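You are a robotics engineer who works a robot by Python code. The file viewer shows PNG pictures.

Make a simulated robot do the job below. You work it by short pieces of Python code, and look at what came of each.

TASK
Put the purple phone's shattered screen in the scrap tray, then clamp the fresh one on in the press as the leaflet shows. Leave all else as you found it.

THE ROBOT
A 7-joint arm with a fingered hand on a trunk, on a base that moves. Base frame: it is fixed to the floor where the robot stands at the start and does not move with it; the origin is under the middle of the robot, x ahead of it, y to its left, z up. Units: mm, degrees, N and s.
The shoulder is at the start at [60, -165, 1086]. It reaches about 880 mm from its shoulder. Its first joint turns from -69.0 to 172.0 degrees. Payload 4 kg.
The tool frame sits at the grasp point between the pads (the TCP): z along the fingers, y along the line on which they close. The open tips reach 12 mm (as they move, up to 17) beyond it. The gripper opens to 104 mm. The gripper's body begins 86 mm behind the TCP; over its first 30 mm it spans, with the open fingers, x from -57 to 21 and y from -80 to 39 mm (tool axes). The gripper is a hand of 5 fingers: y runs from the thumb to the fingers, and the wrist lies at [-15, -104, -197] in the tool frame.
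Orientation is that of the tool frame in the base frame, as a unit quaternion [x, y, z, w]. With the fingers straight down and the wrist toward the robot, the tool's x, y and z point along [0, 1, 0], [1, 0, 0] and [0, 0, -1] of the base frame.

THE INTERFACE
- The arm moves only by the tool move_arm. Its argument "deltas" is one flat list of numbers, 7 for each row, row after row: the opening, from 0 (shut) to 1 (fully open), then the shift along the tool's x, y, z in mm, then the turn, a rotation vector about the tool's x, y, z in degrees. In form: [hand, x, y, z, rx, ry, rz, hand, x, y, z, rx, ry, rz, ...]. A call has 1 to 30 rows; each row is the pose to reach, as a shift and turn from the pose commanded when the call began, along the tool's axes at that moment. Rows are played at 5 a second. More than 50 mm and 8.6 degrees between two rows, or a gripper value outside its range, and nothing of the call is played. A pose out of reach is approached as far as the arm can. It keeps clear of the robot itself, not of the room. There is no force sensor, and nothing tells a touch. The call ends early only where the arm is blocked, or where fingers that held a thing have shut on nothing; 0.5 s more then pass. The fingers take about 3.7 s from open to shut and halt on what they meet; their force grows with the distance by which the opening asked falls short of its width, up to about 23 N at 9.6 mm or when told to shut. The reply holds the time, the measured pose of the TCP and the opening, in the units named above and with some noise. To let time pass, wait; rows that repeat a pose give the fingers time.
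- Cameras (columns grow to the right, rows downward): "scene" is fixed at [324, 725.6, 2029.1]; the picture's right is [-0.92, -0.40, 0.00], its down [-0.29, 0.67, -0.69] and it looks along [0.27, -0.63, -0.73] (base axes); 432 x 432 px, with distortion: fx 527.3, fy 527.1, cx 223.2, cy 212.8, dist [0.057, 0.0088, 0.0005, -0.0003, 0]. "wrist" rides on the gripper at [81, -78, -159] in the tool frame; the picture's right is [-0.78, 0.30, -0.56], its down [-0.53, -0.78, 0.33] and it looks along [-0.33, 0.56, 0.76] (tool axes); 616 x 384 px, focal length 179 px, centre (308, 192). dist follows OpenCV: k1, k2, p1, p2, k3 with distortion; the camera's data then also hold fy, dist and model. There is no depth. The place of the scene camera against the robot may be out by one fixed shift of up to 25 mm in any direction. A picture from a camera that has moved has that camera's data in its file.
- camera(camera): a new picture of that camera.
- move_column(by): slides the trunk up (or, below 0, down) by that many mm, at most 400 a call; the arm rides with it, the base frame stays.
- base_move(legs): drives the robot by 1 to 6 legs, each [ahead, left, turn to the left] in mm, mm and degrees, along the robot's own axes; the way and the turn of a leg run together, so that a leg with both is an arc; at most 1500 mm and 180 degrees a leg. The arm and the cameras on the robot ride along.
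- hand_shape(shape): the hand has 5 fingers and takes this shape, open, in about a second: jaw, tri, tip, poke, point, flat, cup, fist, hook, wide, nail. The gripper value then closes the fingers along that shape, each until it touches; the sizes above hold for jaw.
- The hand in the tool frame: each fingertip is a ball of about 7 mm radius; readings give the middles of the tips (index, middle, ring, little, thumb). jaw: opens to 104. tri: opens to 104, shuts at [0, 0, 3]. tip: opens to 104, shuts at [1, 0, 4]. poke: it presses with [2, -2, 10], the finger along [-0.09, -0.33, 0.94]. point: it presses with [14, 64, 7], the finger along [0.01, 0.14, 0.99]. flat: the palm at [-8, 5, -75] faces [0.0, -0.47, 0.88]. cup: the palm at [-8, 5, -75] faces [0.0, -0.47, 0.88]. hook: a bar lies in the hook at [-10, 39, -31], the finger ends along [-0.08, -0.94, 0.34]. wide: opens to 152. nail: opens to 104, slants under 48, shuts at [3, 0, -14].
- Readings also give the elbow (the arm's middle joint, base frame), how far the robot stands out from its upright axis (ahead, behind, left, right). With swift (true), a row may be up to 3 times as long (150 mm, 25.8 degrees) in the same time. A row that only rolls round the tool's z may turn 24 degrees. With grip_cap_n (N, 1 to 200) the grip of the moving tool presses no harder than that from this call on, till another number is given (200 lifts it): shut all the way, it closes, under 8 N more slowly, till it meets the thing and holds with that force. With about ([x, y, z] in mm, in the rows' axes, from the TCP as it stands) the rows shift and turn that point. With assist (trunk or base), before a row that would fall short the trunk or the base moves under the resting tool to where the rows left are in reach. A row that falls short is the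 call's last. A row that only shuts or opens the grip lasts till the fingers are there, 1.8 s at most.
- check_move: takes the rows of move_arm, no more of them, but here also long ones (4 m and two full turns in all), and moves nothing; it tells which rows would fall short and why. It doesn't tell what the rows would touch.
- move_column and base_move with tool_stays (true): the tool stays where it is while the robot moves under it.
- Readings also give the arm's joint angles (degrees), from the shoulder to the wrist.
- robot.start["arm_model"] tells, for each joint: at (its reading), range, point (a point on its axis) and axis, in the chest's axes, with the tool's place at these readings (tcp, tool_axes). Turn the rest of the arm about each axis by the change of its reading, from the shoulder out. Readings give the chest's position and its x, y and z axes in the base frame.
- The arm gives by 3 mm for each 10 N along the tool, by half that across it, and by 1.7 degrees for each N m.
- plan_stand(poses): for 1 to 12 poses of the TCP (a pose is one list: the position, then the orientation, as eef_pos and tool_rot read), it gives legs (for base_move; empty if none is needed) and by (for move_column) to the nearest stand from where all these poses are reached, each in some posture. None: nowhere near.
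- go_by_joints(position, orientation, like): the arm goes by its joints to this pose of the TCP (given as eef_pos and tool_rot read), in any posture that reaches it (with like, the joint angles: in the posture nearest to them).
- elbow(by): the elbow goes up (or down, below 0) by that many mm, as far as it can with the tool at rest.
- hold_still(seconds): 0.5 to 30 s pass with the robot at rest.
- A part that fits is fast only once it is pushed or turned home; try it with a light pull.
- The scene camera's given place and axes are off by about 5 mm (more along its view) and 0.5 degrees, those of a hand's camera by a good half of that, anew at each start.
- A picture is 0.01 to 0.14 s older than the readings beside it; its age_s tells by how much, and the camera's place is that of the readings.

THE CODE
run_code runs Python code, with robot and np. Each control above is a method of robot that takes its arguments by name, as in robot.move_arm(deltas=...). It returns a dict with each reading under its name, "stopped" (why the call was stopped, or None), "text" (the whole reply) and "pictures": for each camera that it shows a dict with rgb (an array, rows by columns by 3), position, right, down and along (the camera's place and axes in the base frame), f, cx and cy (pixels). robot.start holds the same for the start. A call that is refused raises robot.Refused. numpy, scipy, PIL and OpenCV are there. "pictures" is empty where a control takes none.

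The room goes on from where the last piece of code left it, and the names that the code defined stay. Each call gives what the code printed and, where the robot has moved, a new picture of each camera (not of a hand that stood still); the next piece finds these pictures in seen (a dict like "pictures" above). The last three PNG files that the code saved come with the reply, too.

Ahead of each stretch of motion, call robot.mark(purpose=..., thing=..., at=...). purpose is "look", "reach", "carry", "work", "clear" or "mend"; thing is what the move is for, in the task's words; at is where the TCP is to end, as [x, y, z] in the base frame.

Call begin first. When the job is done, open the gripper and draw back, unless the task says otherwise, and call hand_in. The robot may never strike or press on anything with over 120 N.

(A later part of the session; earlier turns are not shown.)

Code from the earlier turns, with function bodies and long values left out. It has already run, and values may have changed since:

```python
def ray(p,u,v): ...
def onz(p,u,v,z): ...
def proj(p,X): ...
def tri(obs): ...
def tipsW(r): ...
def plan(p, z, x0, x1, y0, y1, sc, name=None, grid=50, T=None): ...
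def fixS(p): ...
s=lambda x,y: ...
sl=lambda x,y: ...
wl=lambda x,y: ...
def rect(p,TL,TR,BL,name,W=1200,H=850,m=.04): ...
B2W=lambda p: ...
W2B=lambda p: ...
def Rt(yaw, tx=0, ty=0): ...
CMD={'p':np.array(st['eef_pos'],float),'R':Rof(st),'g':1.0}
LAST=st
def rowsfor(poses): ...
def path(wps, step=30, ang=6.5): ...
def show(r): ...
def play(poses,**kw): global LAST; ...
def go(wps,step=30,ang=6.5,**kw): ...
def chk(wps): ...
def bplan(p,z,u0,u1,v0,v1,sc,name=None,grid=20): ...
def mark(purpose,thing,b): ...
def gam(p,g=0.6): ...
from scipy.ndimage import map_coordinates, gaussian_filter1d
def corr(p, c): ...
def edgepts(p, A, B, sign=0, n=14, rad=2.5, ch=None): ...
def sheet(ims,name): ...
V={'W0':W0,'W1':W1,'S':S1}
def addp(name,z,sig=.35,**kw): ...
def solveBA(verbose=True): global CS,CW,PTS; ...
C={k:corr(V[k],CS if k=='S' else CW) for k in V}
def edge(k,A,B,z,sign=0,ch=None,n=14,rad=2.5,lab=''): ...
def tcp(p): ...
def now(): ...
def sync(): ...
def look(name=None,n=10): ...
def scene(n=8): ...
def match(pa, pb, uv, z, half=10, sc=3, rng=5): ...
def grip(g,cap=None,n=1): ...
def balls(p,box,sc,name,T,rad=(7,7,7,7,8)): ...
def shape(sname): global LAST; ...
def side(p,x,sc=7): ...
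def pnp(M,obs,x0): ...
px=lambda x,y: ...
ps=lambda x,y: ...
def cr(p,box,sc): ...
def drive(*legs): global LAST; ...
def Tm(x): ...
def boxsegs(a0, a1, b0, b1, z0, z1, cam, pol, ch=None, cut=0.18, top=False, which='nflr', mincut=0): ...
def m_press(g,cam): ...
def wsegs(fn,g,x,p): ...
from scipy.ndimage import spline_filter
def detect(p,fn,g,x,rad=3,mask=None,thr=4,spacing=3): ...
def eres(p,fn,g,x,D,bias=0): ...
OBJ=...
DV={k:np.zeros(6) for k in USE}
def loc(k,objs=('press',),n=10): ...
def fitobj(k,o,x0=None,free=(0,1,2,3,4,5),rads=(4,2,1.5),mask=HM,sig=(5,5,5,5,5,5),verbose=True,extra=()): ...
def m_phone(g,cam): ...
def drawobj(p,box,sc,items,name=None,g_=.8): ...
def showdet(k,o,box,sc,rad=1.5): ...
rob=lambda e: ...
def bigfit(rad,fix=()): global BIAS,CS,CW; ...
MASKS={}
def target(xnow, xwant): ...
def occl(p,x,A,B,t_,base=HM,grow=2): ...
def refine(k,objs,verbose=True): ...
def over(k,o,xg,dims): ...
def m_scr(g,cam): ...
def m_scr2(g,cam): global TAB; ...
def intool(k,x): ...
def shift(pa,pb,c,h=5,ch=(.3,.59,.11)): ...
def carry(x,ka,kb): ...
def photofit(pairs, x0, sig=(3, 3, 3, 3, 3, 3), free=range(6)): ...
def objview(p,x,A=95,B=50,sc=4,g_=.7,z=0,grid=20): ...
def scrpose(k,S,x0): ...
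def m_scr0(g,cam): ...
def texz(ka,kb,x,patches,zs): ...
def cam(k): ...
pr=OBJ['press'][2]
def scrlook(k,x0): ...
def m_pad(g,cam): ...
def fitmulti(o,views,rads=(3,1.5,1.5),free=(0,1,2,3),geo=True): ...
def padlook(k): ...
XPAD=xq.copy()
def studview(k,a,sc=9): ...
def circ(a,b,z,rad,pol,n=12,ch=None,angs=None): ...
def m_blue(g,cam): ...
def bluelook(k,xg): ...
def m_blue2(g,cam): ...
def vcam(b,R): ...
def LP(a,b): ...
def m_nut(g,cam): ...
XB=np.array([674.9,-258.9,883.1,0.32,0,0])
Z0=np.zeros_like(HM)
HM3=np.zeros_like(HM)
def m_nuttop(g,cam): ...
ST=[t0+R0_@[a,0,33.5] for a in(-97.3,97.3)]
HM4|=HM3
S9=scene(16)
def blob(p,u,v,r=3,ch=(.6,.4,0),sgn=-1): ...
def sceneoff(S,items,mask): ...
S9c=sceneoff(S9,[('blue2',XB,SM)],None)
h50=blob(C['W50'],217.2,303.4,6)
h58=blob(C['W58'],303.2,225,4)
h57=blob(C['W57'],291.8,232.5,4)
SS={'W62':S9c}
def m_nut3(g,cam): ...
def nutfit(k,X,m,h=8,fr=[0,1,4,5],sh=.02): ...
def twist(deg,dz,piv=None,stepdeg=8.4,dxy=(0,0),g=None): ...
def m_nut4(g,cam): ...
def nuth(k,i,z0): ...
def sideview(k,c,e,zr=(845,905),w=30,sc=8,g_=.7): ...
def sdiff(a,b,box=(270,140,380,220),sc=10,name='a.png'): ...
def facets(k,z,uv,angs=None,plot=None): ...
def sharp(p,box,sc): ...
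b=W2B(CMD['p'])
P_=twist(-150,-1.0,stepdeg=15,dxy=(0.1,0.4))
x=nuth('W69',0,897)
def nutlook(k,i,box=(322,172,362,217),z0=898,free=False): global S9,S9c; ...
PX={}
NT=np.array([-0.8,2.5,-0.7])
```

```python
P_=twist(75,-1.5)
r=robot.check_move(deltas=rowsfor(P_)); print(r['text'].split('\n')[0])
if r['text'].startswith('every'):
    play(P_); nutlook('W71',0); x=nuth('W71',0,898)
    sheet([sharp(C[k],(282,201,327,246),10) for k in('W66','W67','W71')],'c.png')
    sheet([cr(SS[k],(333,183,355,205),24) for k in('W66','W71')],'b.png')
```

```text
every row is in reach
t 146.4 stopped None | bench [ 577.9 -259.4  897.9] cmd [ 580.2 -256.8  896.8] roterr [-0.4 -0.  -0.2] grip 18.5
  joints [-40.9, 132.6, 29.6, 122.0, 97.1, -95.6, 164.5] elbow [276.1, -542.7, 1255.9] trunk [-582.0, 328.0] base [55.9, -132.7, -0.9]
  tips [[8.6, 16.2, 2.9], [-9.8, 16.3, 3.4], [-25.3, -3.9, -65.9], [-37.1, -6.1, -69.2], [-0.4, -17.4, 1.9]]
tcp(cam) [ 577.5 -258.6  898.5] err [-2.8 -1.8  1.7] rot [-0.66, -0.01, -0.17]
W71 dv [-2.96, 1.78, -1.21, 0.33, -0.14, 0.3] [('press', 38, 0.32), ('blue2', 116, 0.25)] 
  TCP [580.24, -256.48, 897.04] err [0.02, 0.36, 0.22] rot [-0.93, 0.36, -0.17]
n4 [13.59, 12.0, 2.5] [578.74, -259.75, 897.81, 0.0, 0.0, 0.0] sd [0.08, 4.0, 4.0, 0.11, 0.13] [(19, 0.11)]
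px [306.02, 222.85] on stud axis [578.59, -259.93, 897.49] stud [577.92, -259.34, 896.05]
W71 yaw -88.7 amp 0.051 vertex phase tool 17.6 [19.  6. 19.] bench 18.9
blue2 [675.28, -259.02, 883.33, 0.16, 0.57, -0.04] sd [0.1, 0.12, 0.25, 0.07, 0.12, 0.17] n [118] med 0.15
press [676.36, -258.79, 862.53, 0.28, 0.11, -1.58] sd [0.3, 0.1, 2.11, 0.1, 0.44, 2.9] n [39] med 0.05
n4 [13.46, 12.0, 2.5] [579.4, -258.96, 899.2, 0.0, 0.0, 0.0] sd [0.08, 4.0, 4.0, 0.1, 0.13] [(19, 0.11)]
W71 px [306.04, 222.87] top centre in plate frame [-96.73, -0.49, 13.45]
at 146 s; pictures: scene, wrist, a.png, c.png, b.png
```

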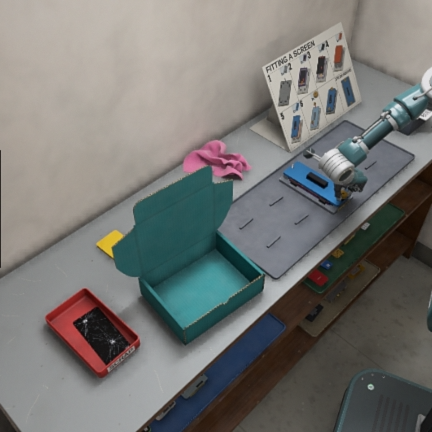

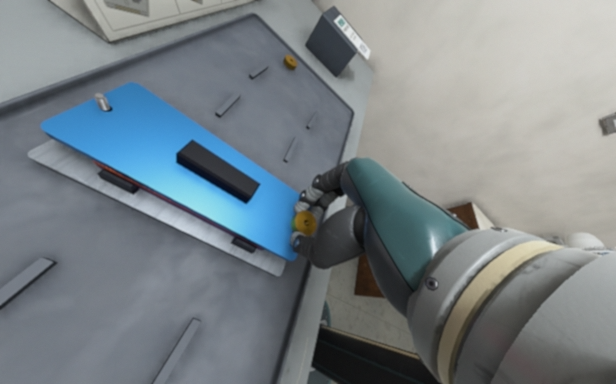

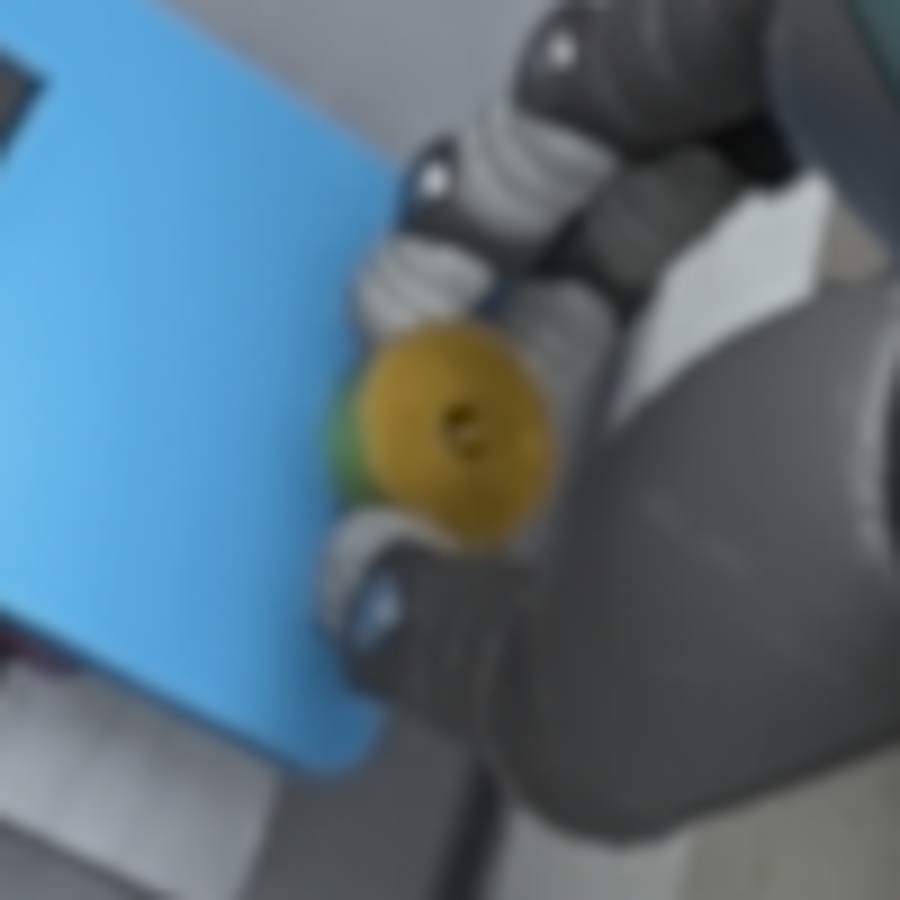

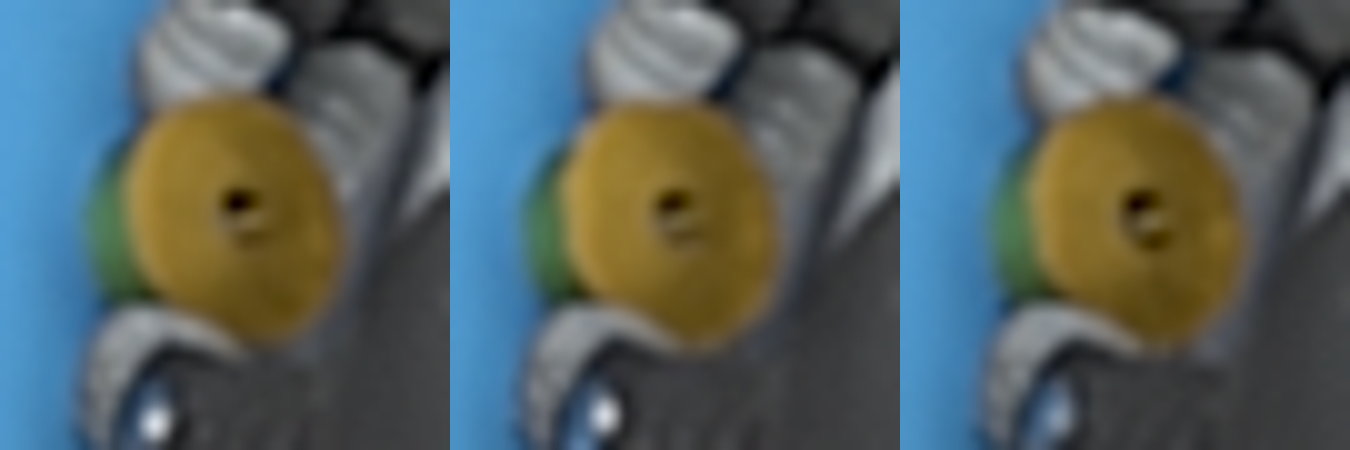

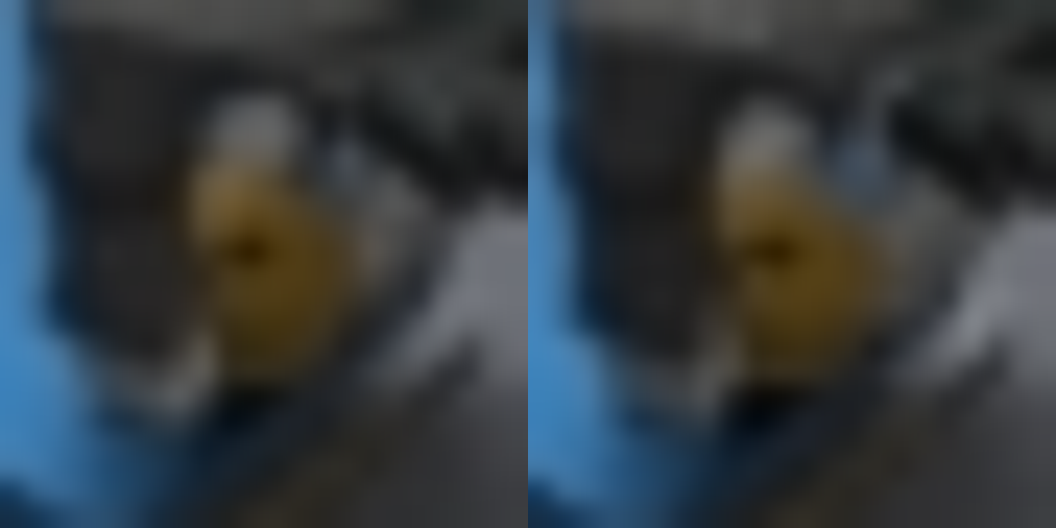

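```python
mark('clear','first nut',[580,-257,925])
grip(0.42)
nutlook('W72',0); x=nuth('W72',0,898)
sheet([sharp(C[k],(282,201,327,246),14) for k in('W71','W72')],'c.png')
# far stud
sheet([cr(gam(C[k],.9),tuple(np.r_[proj(C[k],B2W(ST[1]-[0,0,6]))[0].astype(int)-15,proj(C[k],B2W(ST[1]-[0,0,6]))[0].astype(int)+15]),11) for k in('W72','W65','W70','W56')],'b.png')
for k in('W72','W65','W70','W56'): print(k,proj(C[k],B2W(ST[1]-[0,0,6]))[0].astype(int)-15,((proj(C[k],B2W([ST[1],ST[1]-[0,0,13]]))-(proj(C[k],B2W(ST[1]-[0,0,6]))[0].astype(int)-15))*11).round(0).tolist())
N2=W2B(onz(C['W50'],*blob(C['W50'],301.1,329.9,5),867)); print(N2)
for y0 in (120,105,90):
    r=robot.check_move(deltas=rowsfor(path([(B2W([580,-257,925]),None,.42),(B2W([710,-567,890]),Rt(45,-1,.5),.42),(B2W([710,-567,866]),None,.42),(B2W([772,-260,915]),Rt(y0,-1,.5),0.42),(B2W([772,-260,899]),None,0.42),(B2W([772,-260,899]),Rt(0,-1,.5),0.42),(B2W([772,-260,899]),Rt(-110,-1,.5),0.42)],150,20))); print(y0,r['text'].split('\n')[0])
```

```text
t 148.1 stopped None | bench [ 580.6 -257.1  897.4] cmd [ 580.2 -256.8  896.8] roterr [ 0.  -0.1 -0.2] grip 45.7
  joints [-41.0, 132.4, 29.7, 121.9, 97.0, -95.2, 164.5] elbow [273.6, -544.3, 1253.6] trunk [-582.0, 328.0] base [56.0, -132.8, -0.9]
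  tips [[8.8, 29.0, 4.7], [-9.1, 28.7, 4.1], [-24.8, -6.1, -56.8], [-35.4, -8.1, -63.1], [-0.2, -30.8, 3.1]]
tcp(cam) [ 579.1 -257.   896.4] err [-1.1 -0.2 -0.4] rot [-0.07, -0.04, -0.13]
W72 dv [-2.47, 1.11, -2.07, 0.19, -0.03, 0.08] [('press', 38, 0.15), ('blue2', 98, 0.2)] 
  TCP [581.47, -254.76, 896.28] err [1.25, 2.07, -0.53] rot [-0.22, 0.09, -0.18]
n4 [13.89, 12.0, 2.5] [577.86, -260.93, 897.03, 0.0, 0.0, 0.0] sd [0.07, 4.0, 4.0, 0.1, 0.1] [(24, 0.13)]
px [308.35, 221.54] on stud axis [578.69, -260.03, 898.62] stud [577.92, -259.34, 896.05]
W72 yaw -88.7 amp 0.068 vertex phase tool 17.4 [18. 17. 17.] bench 18.8
blue2 [674.78, -258.85, 883.27, -0.14, 0.85, 0.06] sd [0.1, 0.12, 0.26, 0.07, 0.12, 0.17] n [116] med 0.14
press [675.94, -259.01, 862.66, 0.33, 0.42, -1.91] sd [0.31, 0.1, 2.15, 0.1, 0.44, 2.94] n [39] med 0.05
n4 [13.66, 12.0, 2.5] [579.18, -259.48, 899.61, 0.0, 0.0, 0.0] sd [0.07, 4.0, 4.0, 0.09, 0.09] [(24, 0.1)]
W72 px [308.35, 221.53] top centre in plate frame [-96.04, -1.09, 14.5]
W72 [91 84] [[141.0, 107.0], [194.0, 245.0]]
W65 [247  72] [[193.0, 133.0], [155.0, 216.0]]
W70 [297  94] [[200.0, 144.0], [149.0, 206.0]]
W56 [349 252] [[213.0, 170.0], [125.0, 177.0]]
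[ 711.3 -566.   867. ]
120 would fall short: row 12, 13, 14, 15, 16 (row 12: joint 3, 6, 7 at its end (1 is at the shoulder); short by 21.0 mm and 90.0 degrees; another posture of the arm reaches the last pose; with assist the robot looks for a place from which the rows are in reach)
105 would fall short: row 12, 13, 14 (row 12: joint 3, 6 at its end (1 is at the shoulder); short by 30.0 mm and 97.0 degrees; another posture of the arm reaches the last pose; with assist the robot looks for a place from which the rows are in reach)
90 every row is in reach
at 148 s; pictures: scene, wrist, a.png, c.png, b.png
```

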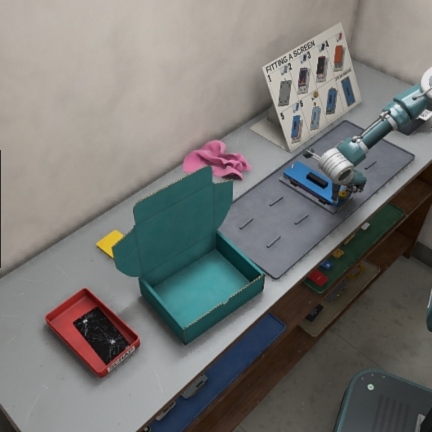

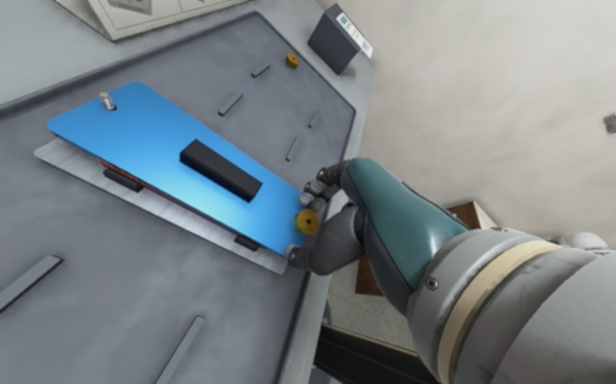

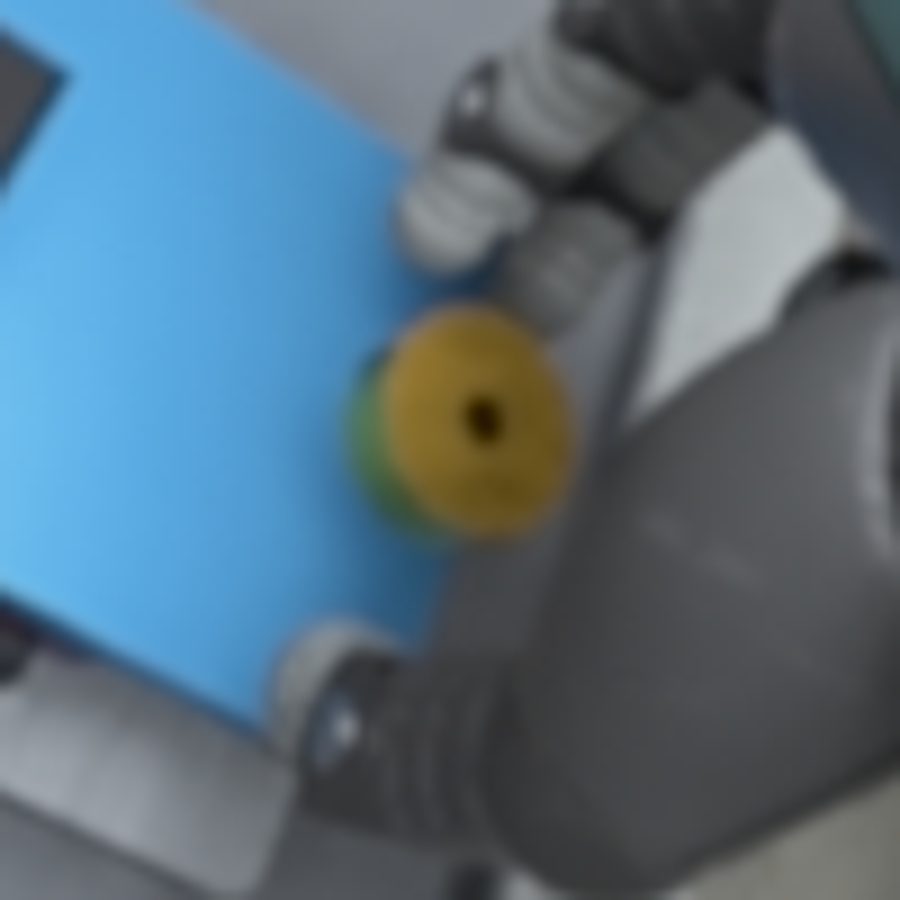

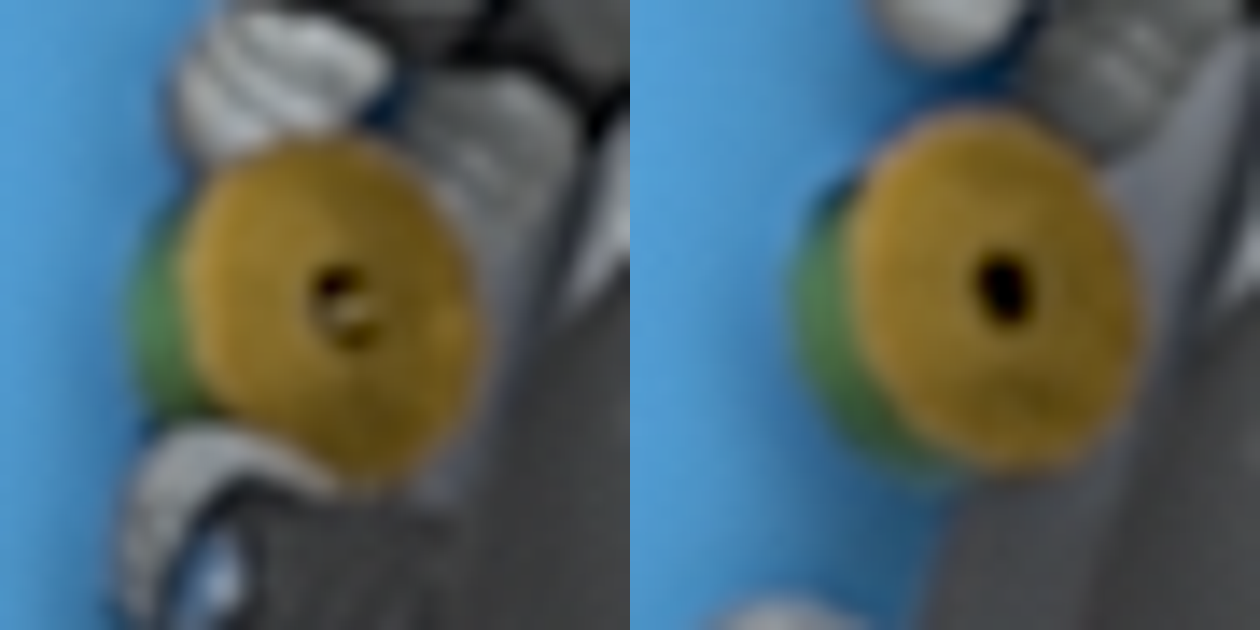

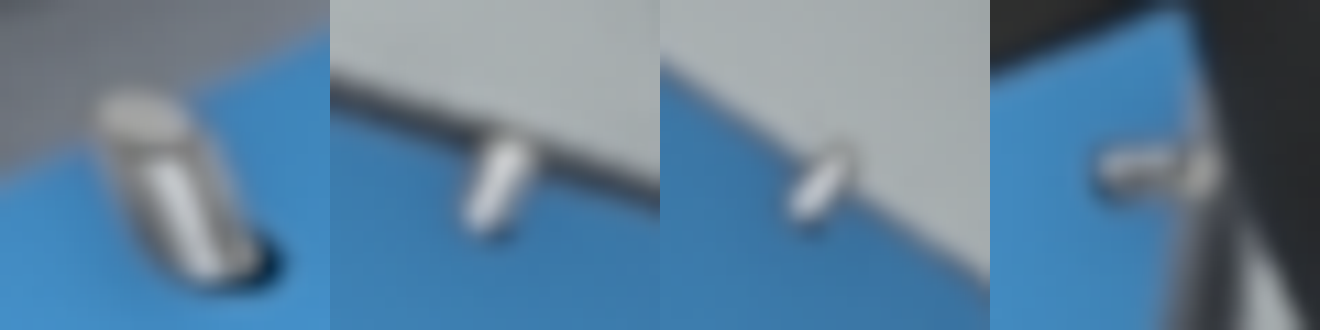

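```python
b=W2B(CMD['p'])
go([(B2W(b+[0,0,20]),None,0.42,10)])
mark('reach','second nut',[711.5,-568,866])
go([(B2W([592,-285,926]),Rt(-73,-1,.5),0.42,30),(B2W([704,-552,905]),Rt(34,-1,.5),0.42,30),(B2W([711.5,-568,887]),Rt(45,-1,.5),0.42,20),(B2W([711.5,-568,868]),None,0.42,7)],ang=8.3)
look('W73')
OBJ['n4'][2]=np.r_[N2,0,0,0]; hw=blob(C['W73'],*proj(C['W73'],B2W(N2))[0],5); x=np.r_[W2B(onz(C['W73'],*hw,866.8)),15,0,0]; print(hw,x); intool('W73',x); facets('W73',866.8,hw)
cr(gam(C['W73'],.8),(255,175,355,275),9).save('a.png')
S9=scene(32); SS['W73']={**S9,'cx':S9['cx']+.36,'cy':S9['cy']-.09}
sheet([drawobj(SS[k],(331,183,356,208),24,[('n4',np.r_[579,-259.3,898,0,0,0],(0,255,0))]) for k in('W69','W73')],'b.png')
sdiff(SS['W69'],SS['W73'],(325,180,365,215),24,'c.png')
```

```text
t 148.9 stopped None | bench [ 580.2 -256.   918.4] cmd [ 580.2 -256.8  916.8] roterr [ 0.  -0.2 -0.1] grip 44.3
  joints [-38.1, 132.4, 30.2, 121.7, 99.0, -97.3, 162.9] elbow [268.0, -543.9, 1260.6] trunk [-582.0, 328.0] base [55.9, -132.8, -0.9]
  tips [[8.8, 29.0, 4.7], [-9.1, 28.7, 4.1], [-25.2, -8.5, -55.0], [-36.5, -8.3, -62.5], [-0.4, -29.8, 3.5]]
t 153.7 stopped None | bench [ 711.  -569.3  868.9] cmd [ 711.5 -568.   868. ] roterr [ 0.   0.1 -0.1] grip 44.2
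  joints [50.7, 92.6, -57.9, 57.0, 130.4, -67.8, -68.2] elbow [116.1, -641.3, 1095.4] trunk [-582.0, 328.0] base [55.9, -132.8, -0.9]
  tips [[8.8, 29.0, 4.7], [-9.1, 28.7, 4.1], [-25.2, -8.5, -55.0], [-36.5, -8.3, -62.5], [-0.4, -29.8, 3.5]]
tcp(cam) [ 711.7 -568.9  869.1] err [ 0.2 -0.9  1.1] rot [-0.15, 0.08, 0.12]
[302.4 223.9] [ 712.3 -567.5  866.8   15.     0.     0. ]
in tool [0.6 1.4 2.3] [  1.3   0.1 -60.1]
W73 yaw 45.0 amp 0.059 vertex phase tool 15.9 [15. 15. 19.] bench 1.0
at 154 s; pictures: scene, wrist, a.png, b.png, c.png
```

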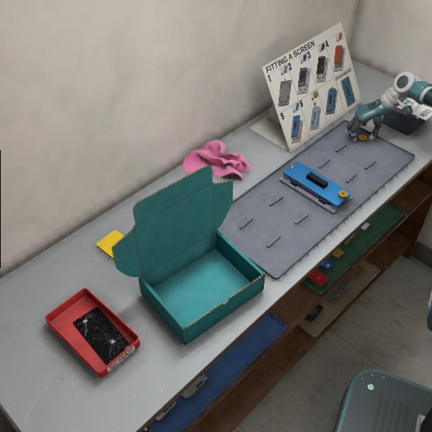

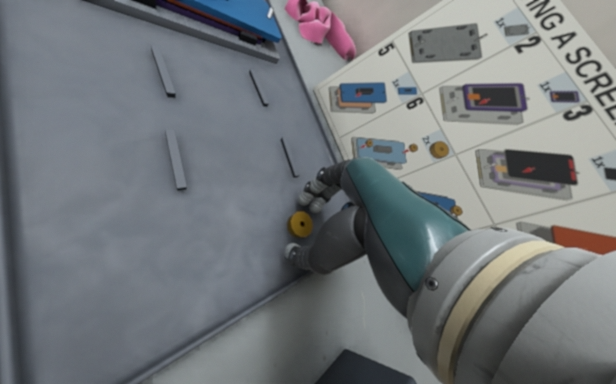

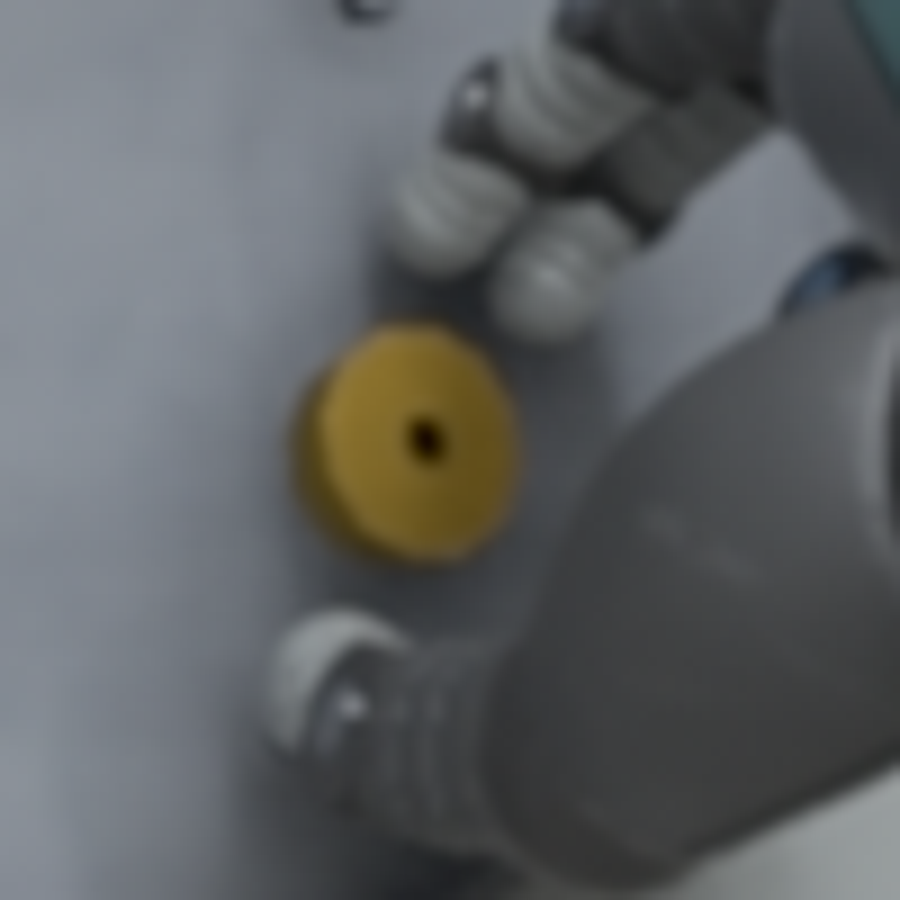

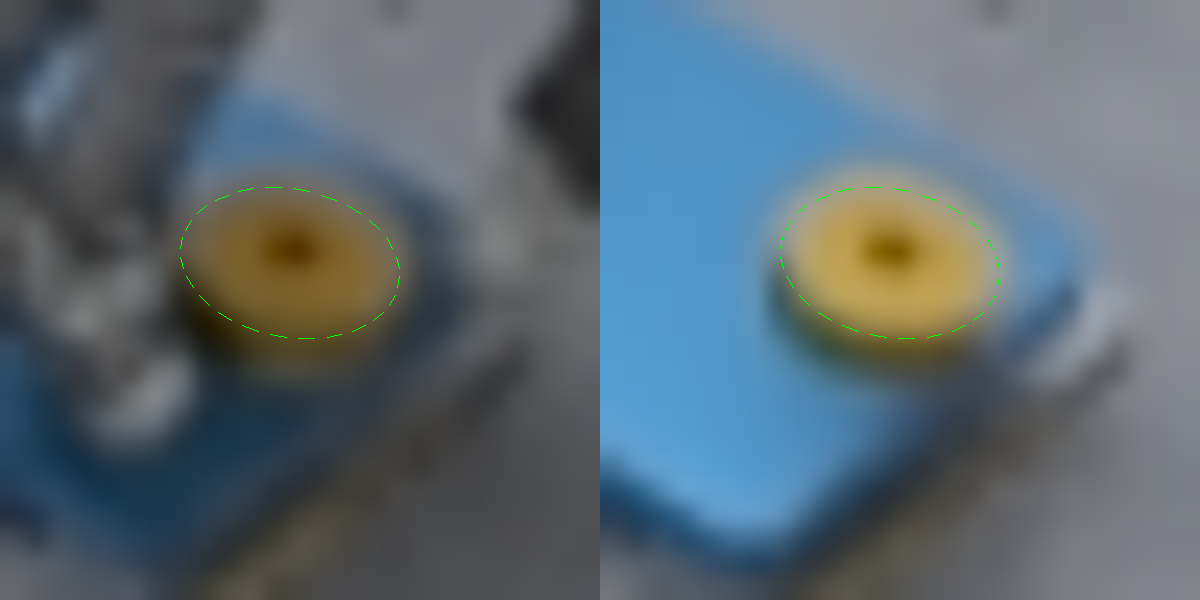

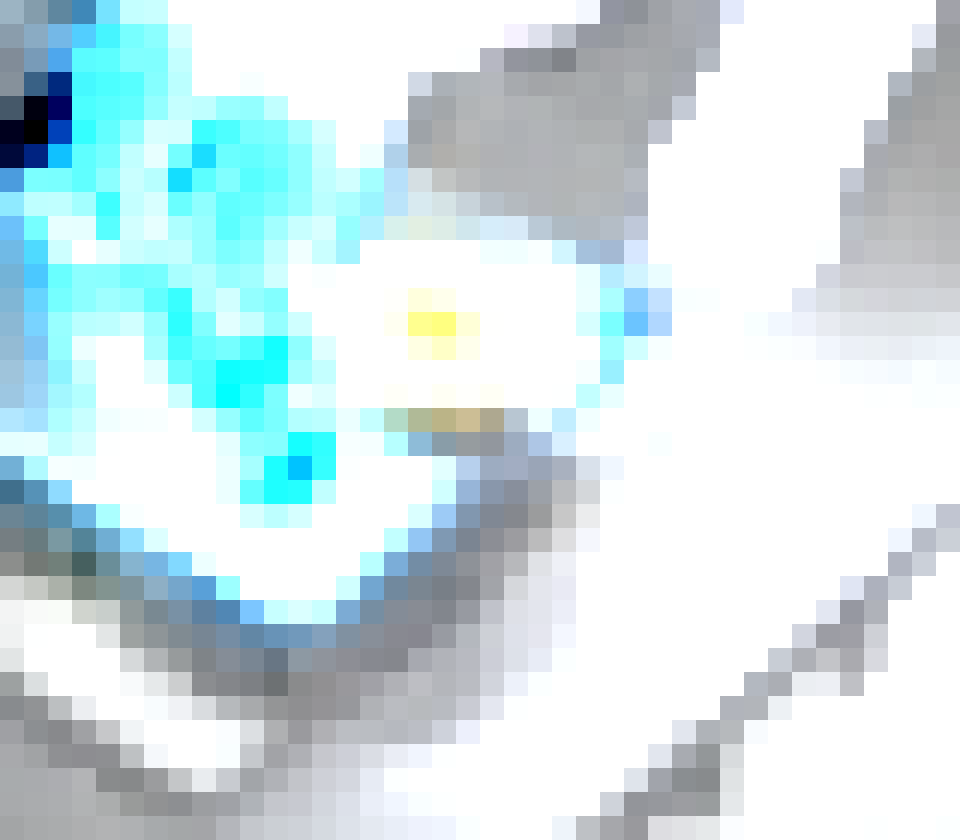

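```python
rect(C['W73'],LP(.0,.53),LP(.8,.53),LP(.0,1),'c.png',W=1500,H=640,m=0)
go([(B2W([711.2,-567.9,865.5]),None,0.38)]); grip(0.0,cap=12)
look('W74')
ok=LAST['grip_width']>15
if ok:
    mark('carry','second nut',[772,-260,899])
    go([(B2W([711.2,-567.9,880]),None,0.0,7.3)]); look('W75')
    for k in('W74','W75'): print(k,blob(C[k],304,223.3,4).round(2).tolist())
    sheet([sharp(C[k],(282,201,327,246),10) for k in('W73','W74','W75')],'a.png')
    for y0 in (105,90,75):
      for y1 in (-90,-120):
        r=robot.check_move(deltas=rowsfor(path([(B2W([772,-260,915]),Rt(y0,-1,.5),0.),(B2W([772,-260,899]),None,0.),(B2W([772,-260,899]),Rt(0,-1,.5),0.),(B2W([772,-260,899]),Rt(y1,-1,.5),0.)],80,11))); print(y0,y1,r['text'].split('\n')[0])
```

```text
t 154.4 stopped None | bench [ 711.7 -567.4  865.3] cmd [ 711.2 -567.9  865.5] roterr [ 0.   0.1 -0.1] grip 40.6
  joints [50.4, 92.7, -58.3, 57.3, 130.8, -67.3, -68.4] elbow [115.6, -639.2, 1093.4] trunk [-582.0, 328.0] base [55.9, -132.8, -0.9]
  tips [[9.3, 27.1, 3.4], [-9.6, 25.9, 3.9], [-25.2, -8.5, -55.0], [-36.1, -7.8, -62.3], [-0.5, -25.0, 2.0]]
t 156.3 stopped None | bench [ 711.9 -567.3  865.4] cmd [ 711.2 -567.9  865.5] roterr [ 0.   0.1 -0.1] grip 21.6
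  joints [50.4, 92.7, -58.3, 57.3, 130.9, -67.3, -68.4] elbow [115.6, -639.2, 1093.4] trunk [-582.0, 328.0] base [55.9, -132.8, -0.9]
  tips [[9.0, 15.6, 3.5], [-8.0, 15.8, 3.0], [-24.0, -6.8, -61.3], [-36.5, -7.5, -67.2], [1.1, -18.7, 2.5]]
tcp(cam) [ 710.9 -567.8  866.4] err [-0.3  0.1  0.9] rot [-0.08, 0.0, 0.1]
t 157.1 stopped None | bench [ 711.  -569.3  881.8] cmd [ 711.2 -567.9  880. ] roterr [ 0.   0.1 -0.1] grip 21.5
  joints [51.3, 93.2, -56.8, 57.8, 129.2, -69.0, -66.9] elbow [112.8, -641.4, 1096.1] trunk [-582.0, 328.0] base [55.9, -132.8, -0.9]
  tips [[9.0, 15.6, 3.5], [-8.5, 15.1, 3.5], [-24.7, -4.6, -65.3], [-36.9, -5.8, -69.8], [1.1, -18.7, 2.5]]
tcp(cam) [ 709.1 -569.2  879.9] err [-2.1 -1.3 -0.1] rot [0.04, -0.01, 0.1]
W74 [303.7, 223.72]
W75 [303.56, 223.73]
105 -90 every row is in reach
105 -120 every row is in reach
90 -90 every row is in reach
90 -120 every row is in reach
75 -90 every row is in reach
75 -120 every row is in reach
at 157 s; pictures: scene, wrist, c.png, a.png
```

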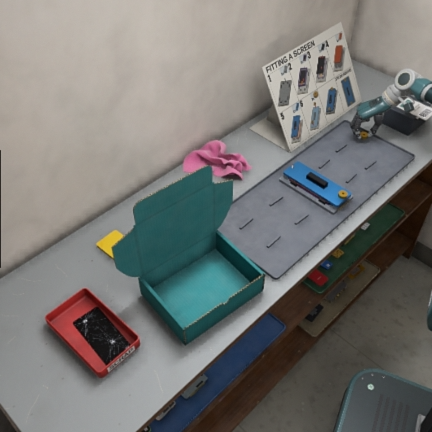

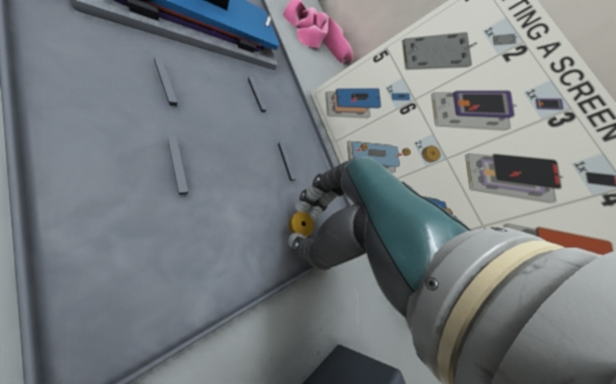

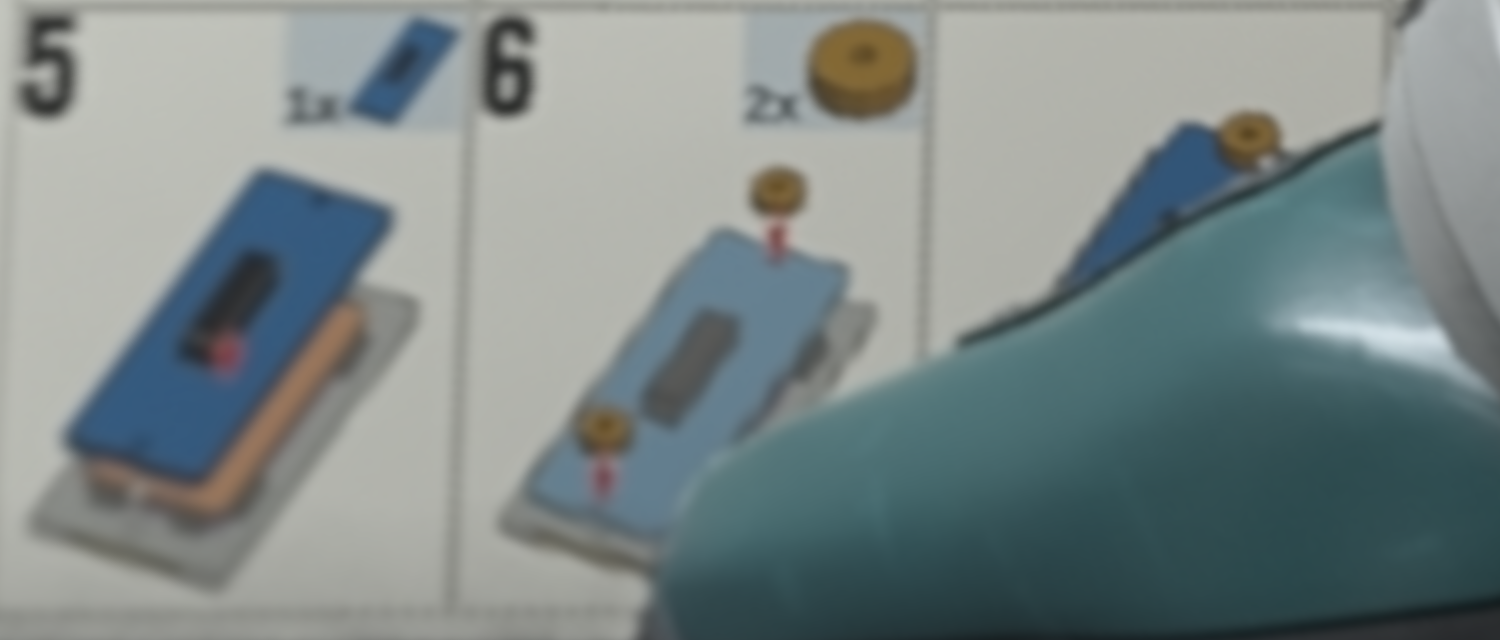

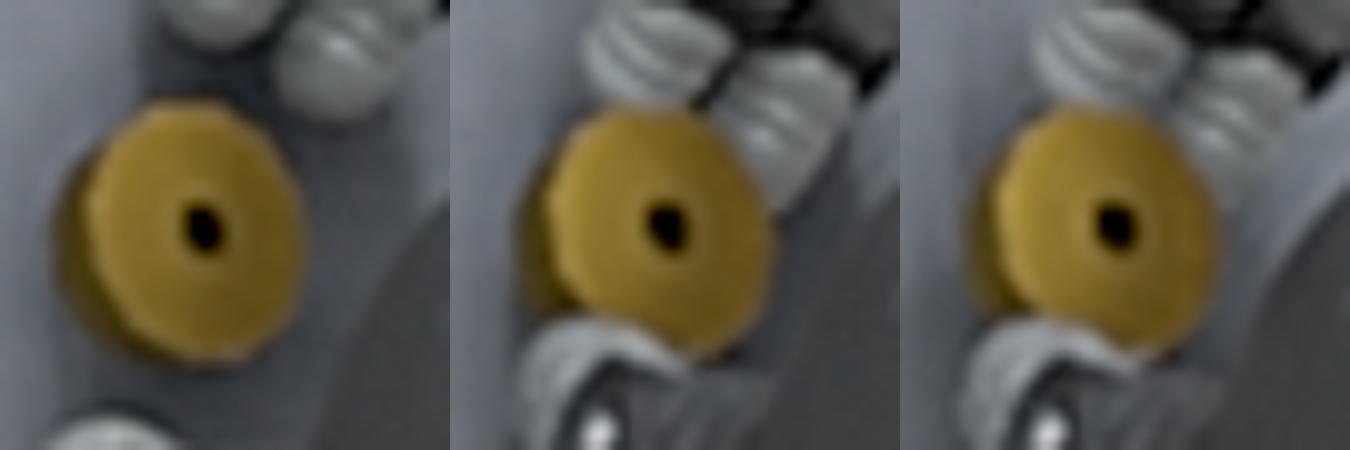

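```python
NT=np.array([0.2,1.6,0.8]); Rn=Rt(105,-1,0.5)
pw=B2W([772.8,-258.3,933])-Rn@NT
go([(B2W([716,-545,905]),Rt(52,-1,.5),0.0,20),(pw+B2W([-4,-22,4]),Rt(101,-1,.5),0.0,34),(pw,Rn,0.0,12)],ang=7)
look('W76'); k='W76'
MASKS[k,'blue2']=HM4; MASKS[k,'press']=occl(C[k],XB,107.3,38.2,8,base=HM4,grow=2)|occl(C[k],XPAD,81.5,37.8,6,base=HM4,grow=2)
t,R=refine(k,['press','blue2']); S9=scene(24); SS[k]=S9c={**S9,'cx':S9['cx']+.36,'cy':S9['cy']-.09}
hw=blob(C[k],303.6,223.7,4); print(hw,W2B(onz(C[k],*hw,(t+R@NT)[2])).round(2).tolist(), 'stud px',proj(C[k],B2W([ST[1],ST[1]-[0,0,13]])).round(2).tolist())
cr(gam(C[k],.8),(270,200,330,250),20).save('a.png'); cr(S9,(285,135,330,180),20).save('b.png')
drawobj(C[k],(100,60,400,300),4,[('blue2',XB,(255,255,0)),('press',pr,(255,0,0)),('n4',np.r_[579,-259.3,898,0,0,0],(0,255,0))],'c.png')
```

```text
t 160.0 stopped None | bench [ 773.7 -258.8  934.8] cmd [ 773.4 -259.8  933.8] roterr [ 0.1  0.2 -0.3] grip 21.5
  joints [77.4, 52.7, -51.4, 50.8, 104.4, -105.0, -81.6] elbow [326.3, -562.6, 1050.3] trunk [-582.0, 328.0] base [55.9, -132.8, -0.9]
  tips [[9.0, 15.6, 3.5], [-8.5, 15.1, 3.5], [-24.7, -4.6, -65.3], [-36.9, -5.8, -69.8], [1.1, -18.7, 2.5]]
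tcp(cam) [ 773.4 -257.7  934.4] err [-0.   2.1  0.7] rot [0.15, 0.1, -0.22]
W76 dv [0.16, 1.44, -0.6, 0.07, -0.19, 0.05] [('press', 36, 0.15), ('blue2', 102, 0.25)] 
  TCP [773.81, -259.03, 934.17] err [0.39, 0.77, 0.4] rot [0.18, 0.3, -0.28]
[303.5 223.3] [772.91, -257.24, 933.4] stud px [[286.6, 230.29], [281.91, 232.19]]
at 160 s; pictures: scene, wrist, a.png, b.png, c.png
```

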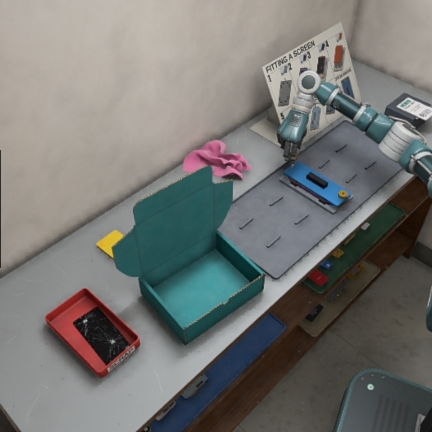

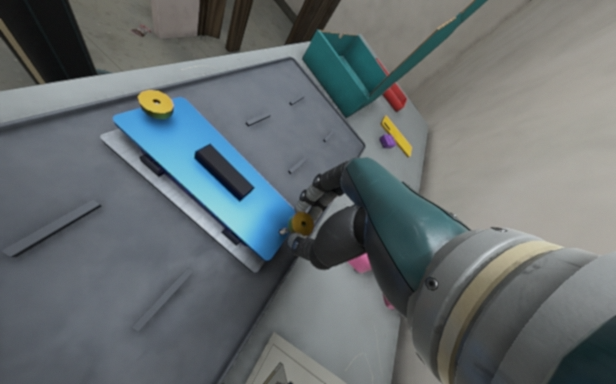

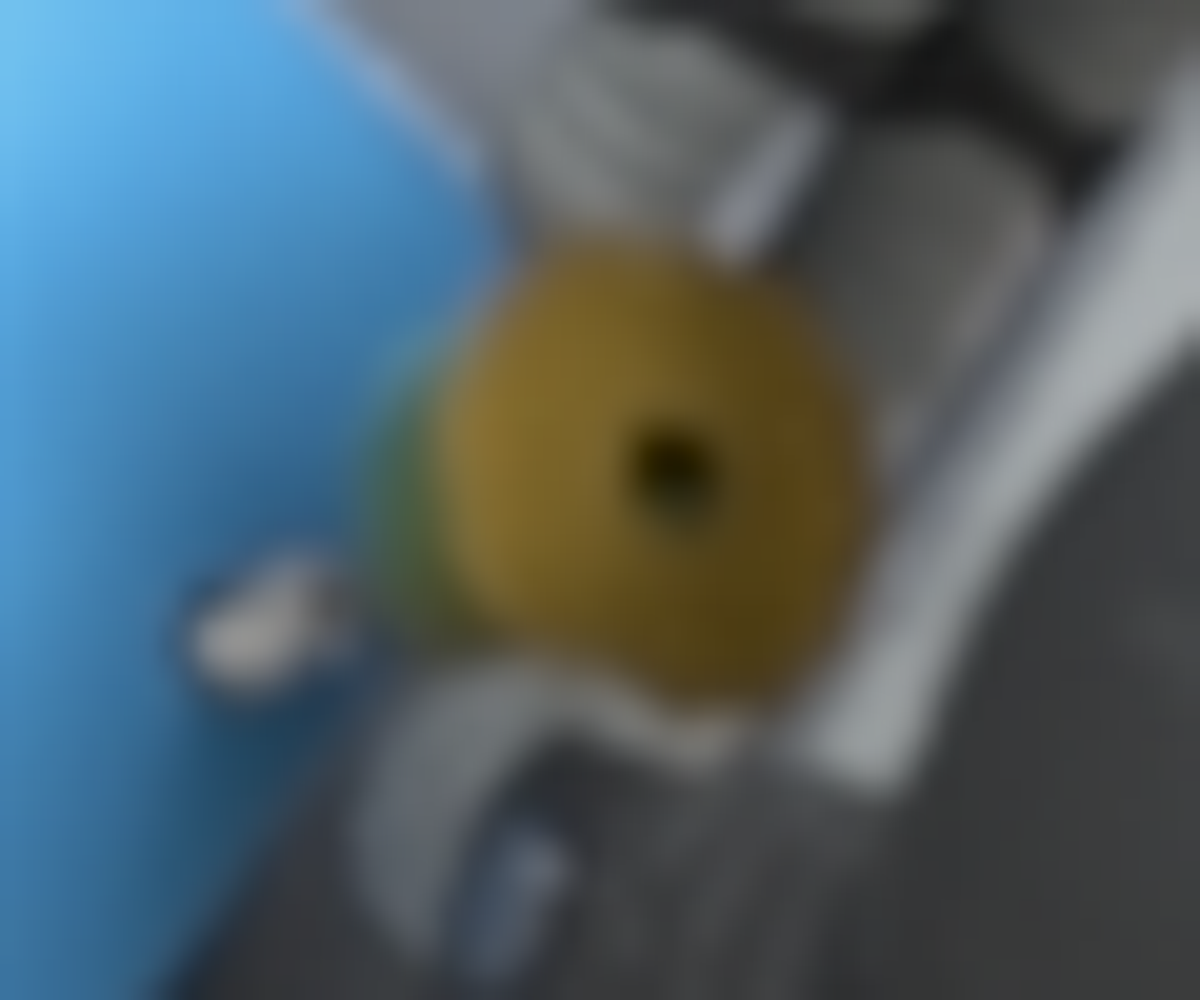

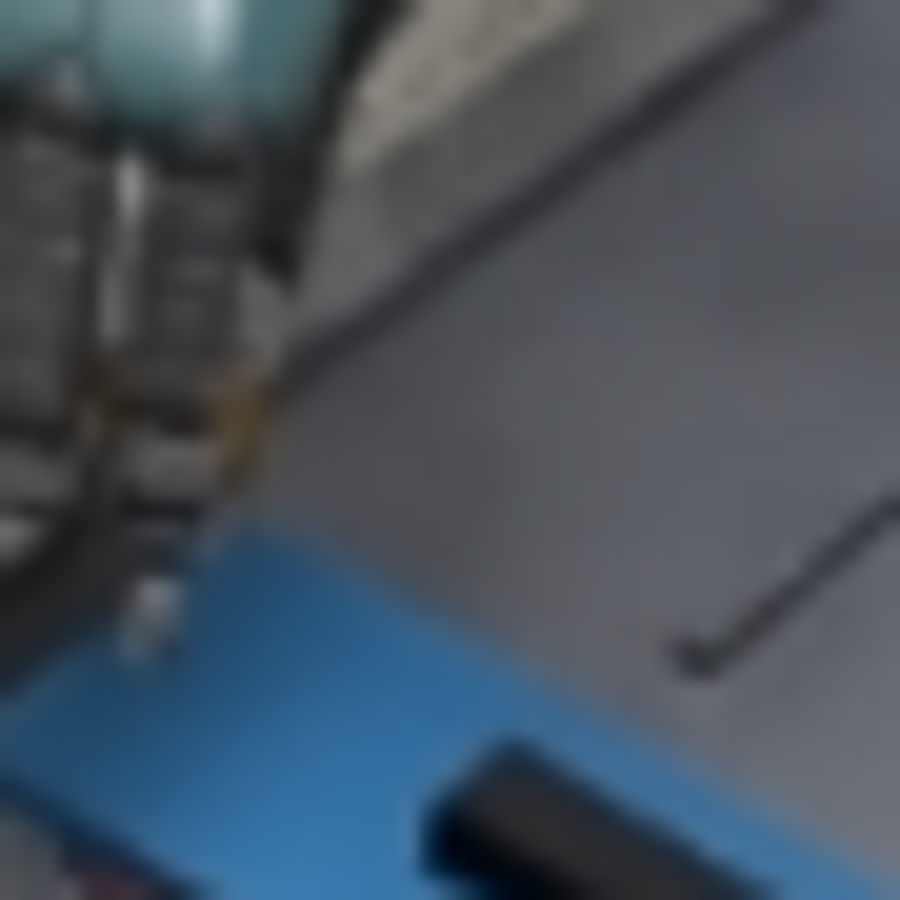

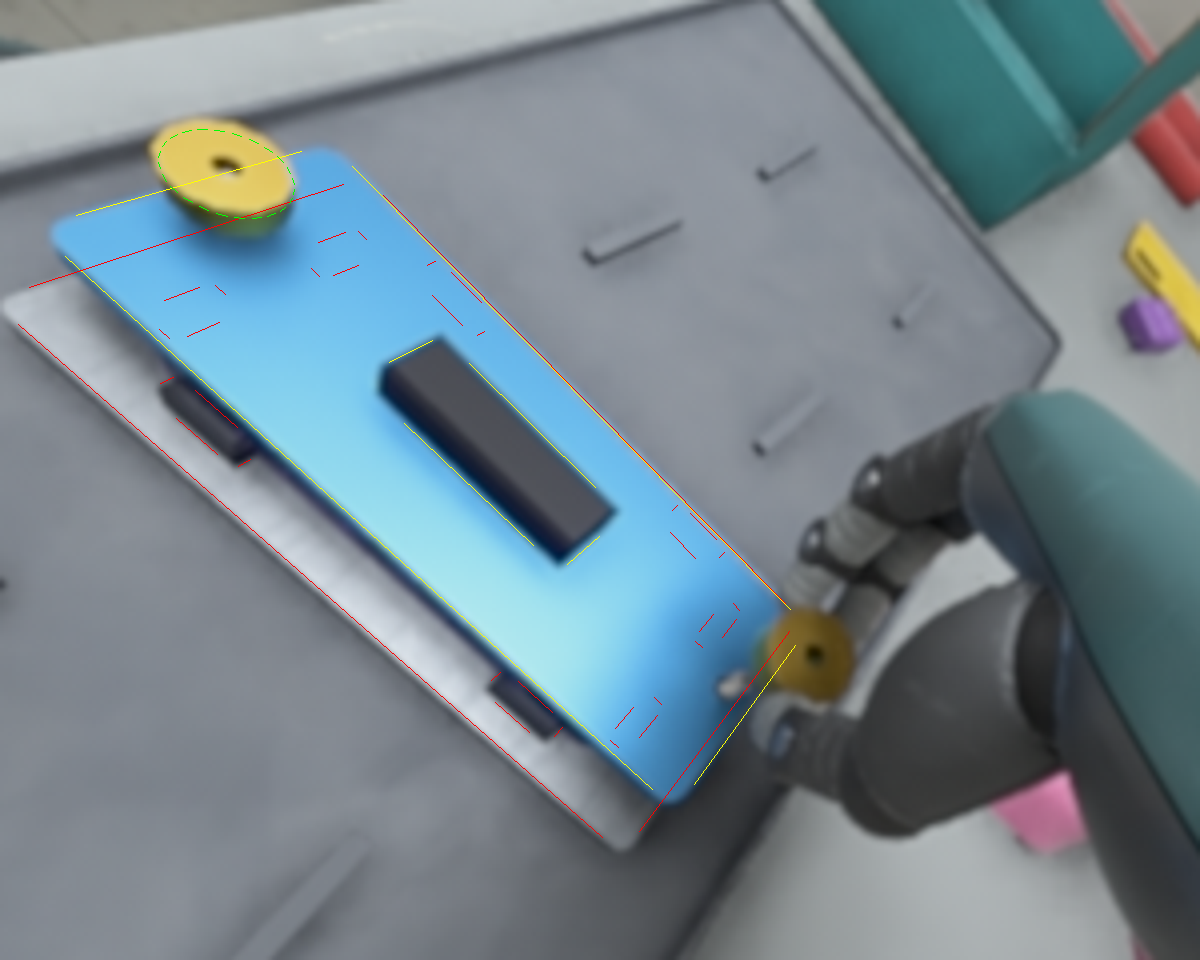

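```python
OBJ['n4'][2]=np.r_[578.5,-259.3,900,0,0,0]; g,x=fitmulti('n4',[(C['W76'],Z0)],free=(0,1)); p76=proj(C['W76'],B2W(x[:3]))[0]
for z in(897,898,899,900,901): print(z,W2B(onz(C['W76'],*p76,z)).round(2).tolist())
for obs in (['W72'],['W70'],['W71'],['W72','W70']):
    X,e=tri([(C['W76'],*p76)]+[(C[k],*PX[k]) for k in obs]); print(obs,W2B(X).round(2).tolist(),e)
X,e=tri([(C['W76'],*p76),(C['W69'],306.68,222.11)]); print(W2B(X).round(2).tolist(),e)
facets('W76',900,p76,np.arange(0,360,2.))
fitobj('W76','blue2',XB,mask=HM4); fitobj('W76','press',pr,mask=MASKS['W76','press'])
t,R=tcp(corr(V['W76'],DV['W76'])); OBJ['n4'][2]=np.r_[W2B(t+R@NT),0,0,0]; g,x=fitmulti('n4',[(C['W76'],HM3)],free=(0,1)); print(proj(C['W76'],B2W(x[:3])))
sheet([cr(gam(C['W76'],.8),(132,84,182,130),13),sideview('W76',[578.5,-259.3],None,(865,925),22,10)],'a.png')
```

```text
n4 [14.02, 12.0, 2.5] [578.62, -259.64, 900.0, 0.0, 0.0, 0.0] sd [0.06, 4.0, 4.0, 0.09, 0.1] [(24, 0.21)]
897 [576.42, -258.12, 897.0]
898 [577.16, -258.62, 898.0]
899 [577.89, -259.13, 899.0]
900 [578.63, -259.63, 900.0]
901 [579.36, -260.13, 901.0]
['W72'] [578.89, -259.54, 899.77] [0.3, 0.3]
['W70'] [578.55, -259.26, 899.6] [0.3, 0.3]
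['W71'] [578.76, -259.26, 899.19] [0.6, 0.6]
['W72', 'W70'] [578.78, -259.41, 899.52] [0.4, 0.4, 0.3]
[578.35, -259.28, 899.64] [0.2, 0.2]
W76 yaw 105.4 amp 0.107 vertex phase tool 28.7 [29.  0. 27.] bench 14.1
blue2 [674.15, -258.83, 883.1, -0.2, -0.82, 0.28] sd [0.12, 0.11, 0.23, 0.09, 0.15, 0.19] n [102] med 0.15
press [675.26, -258.76, 861.97, 0.33, -0.26, 0.24] sd [0.32, 0.15, 0.49, 0.12, 0.51, 0.46] n [38] med 0.05
n4 [13.4, 12.0, 2.5] [772.89, -258.3, 933.4, 0.0, 0.0, 0.0] sd [0.1, 4.0, 4.0, 0.12, 0.15] [(19, 0.19)]
[[303. 224.]]
at 160 s; pictures: a.png
```

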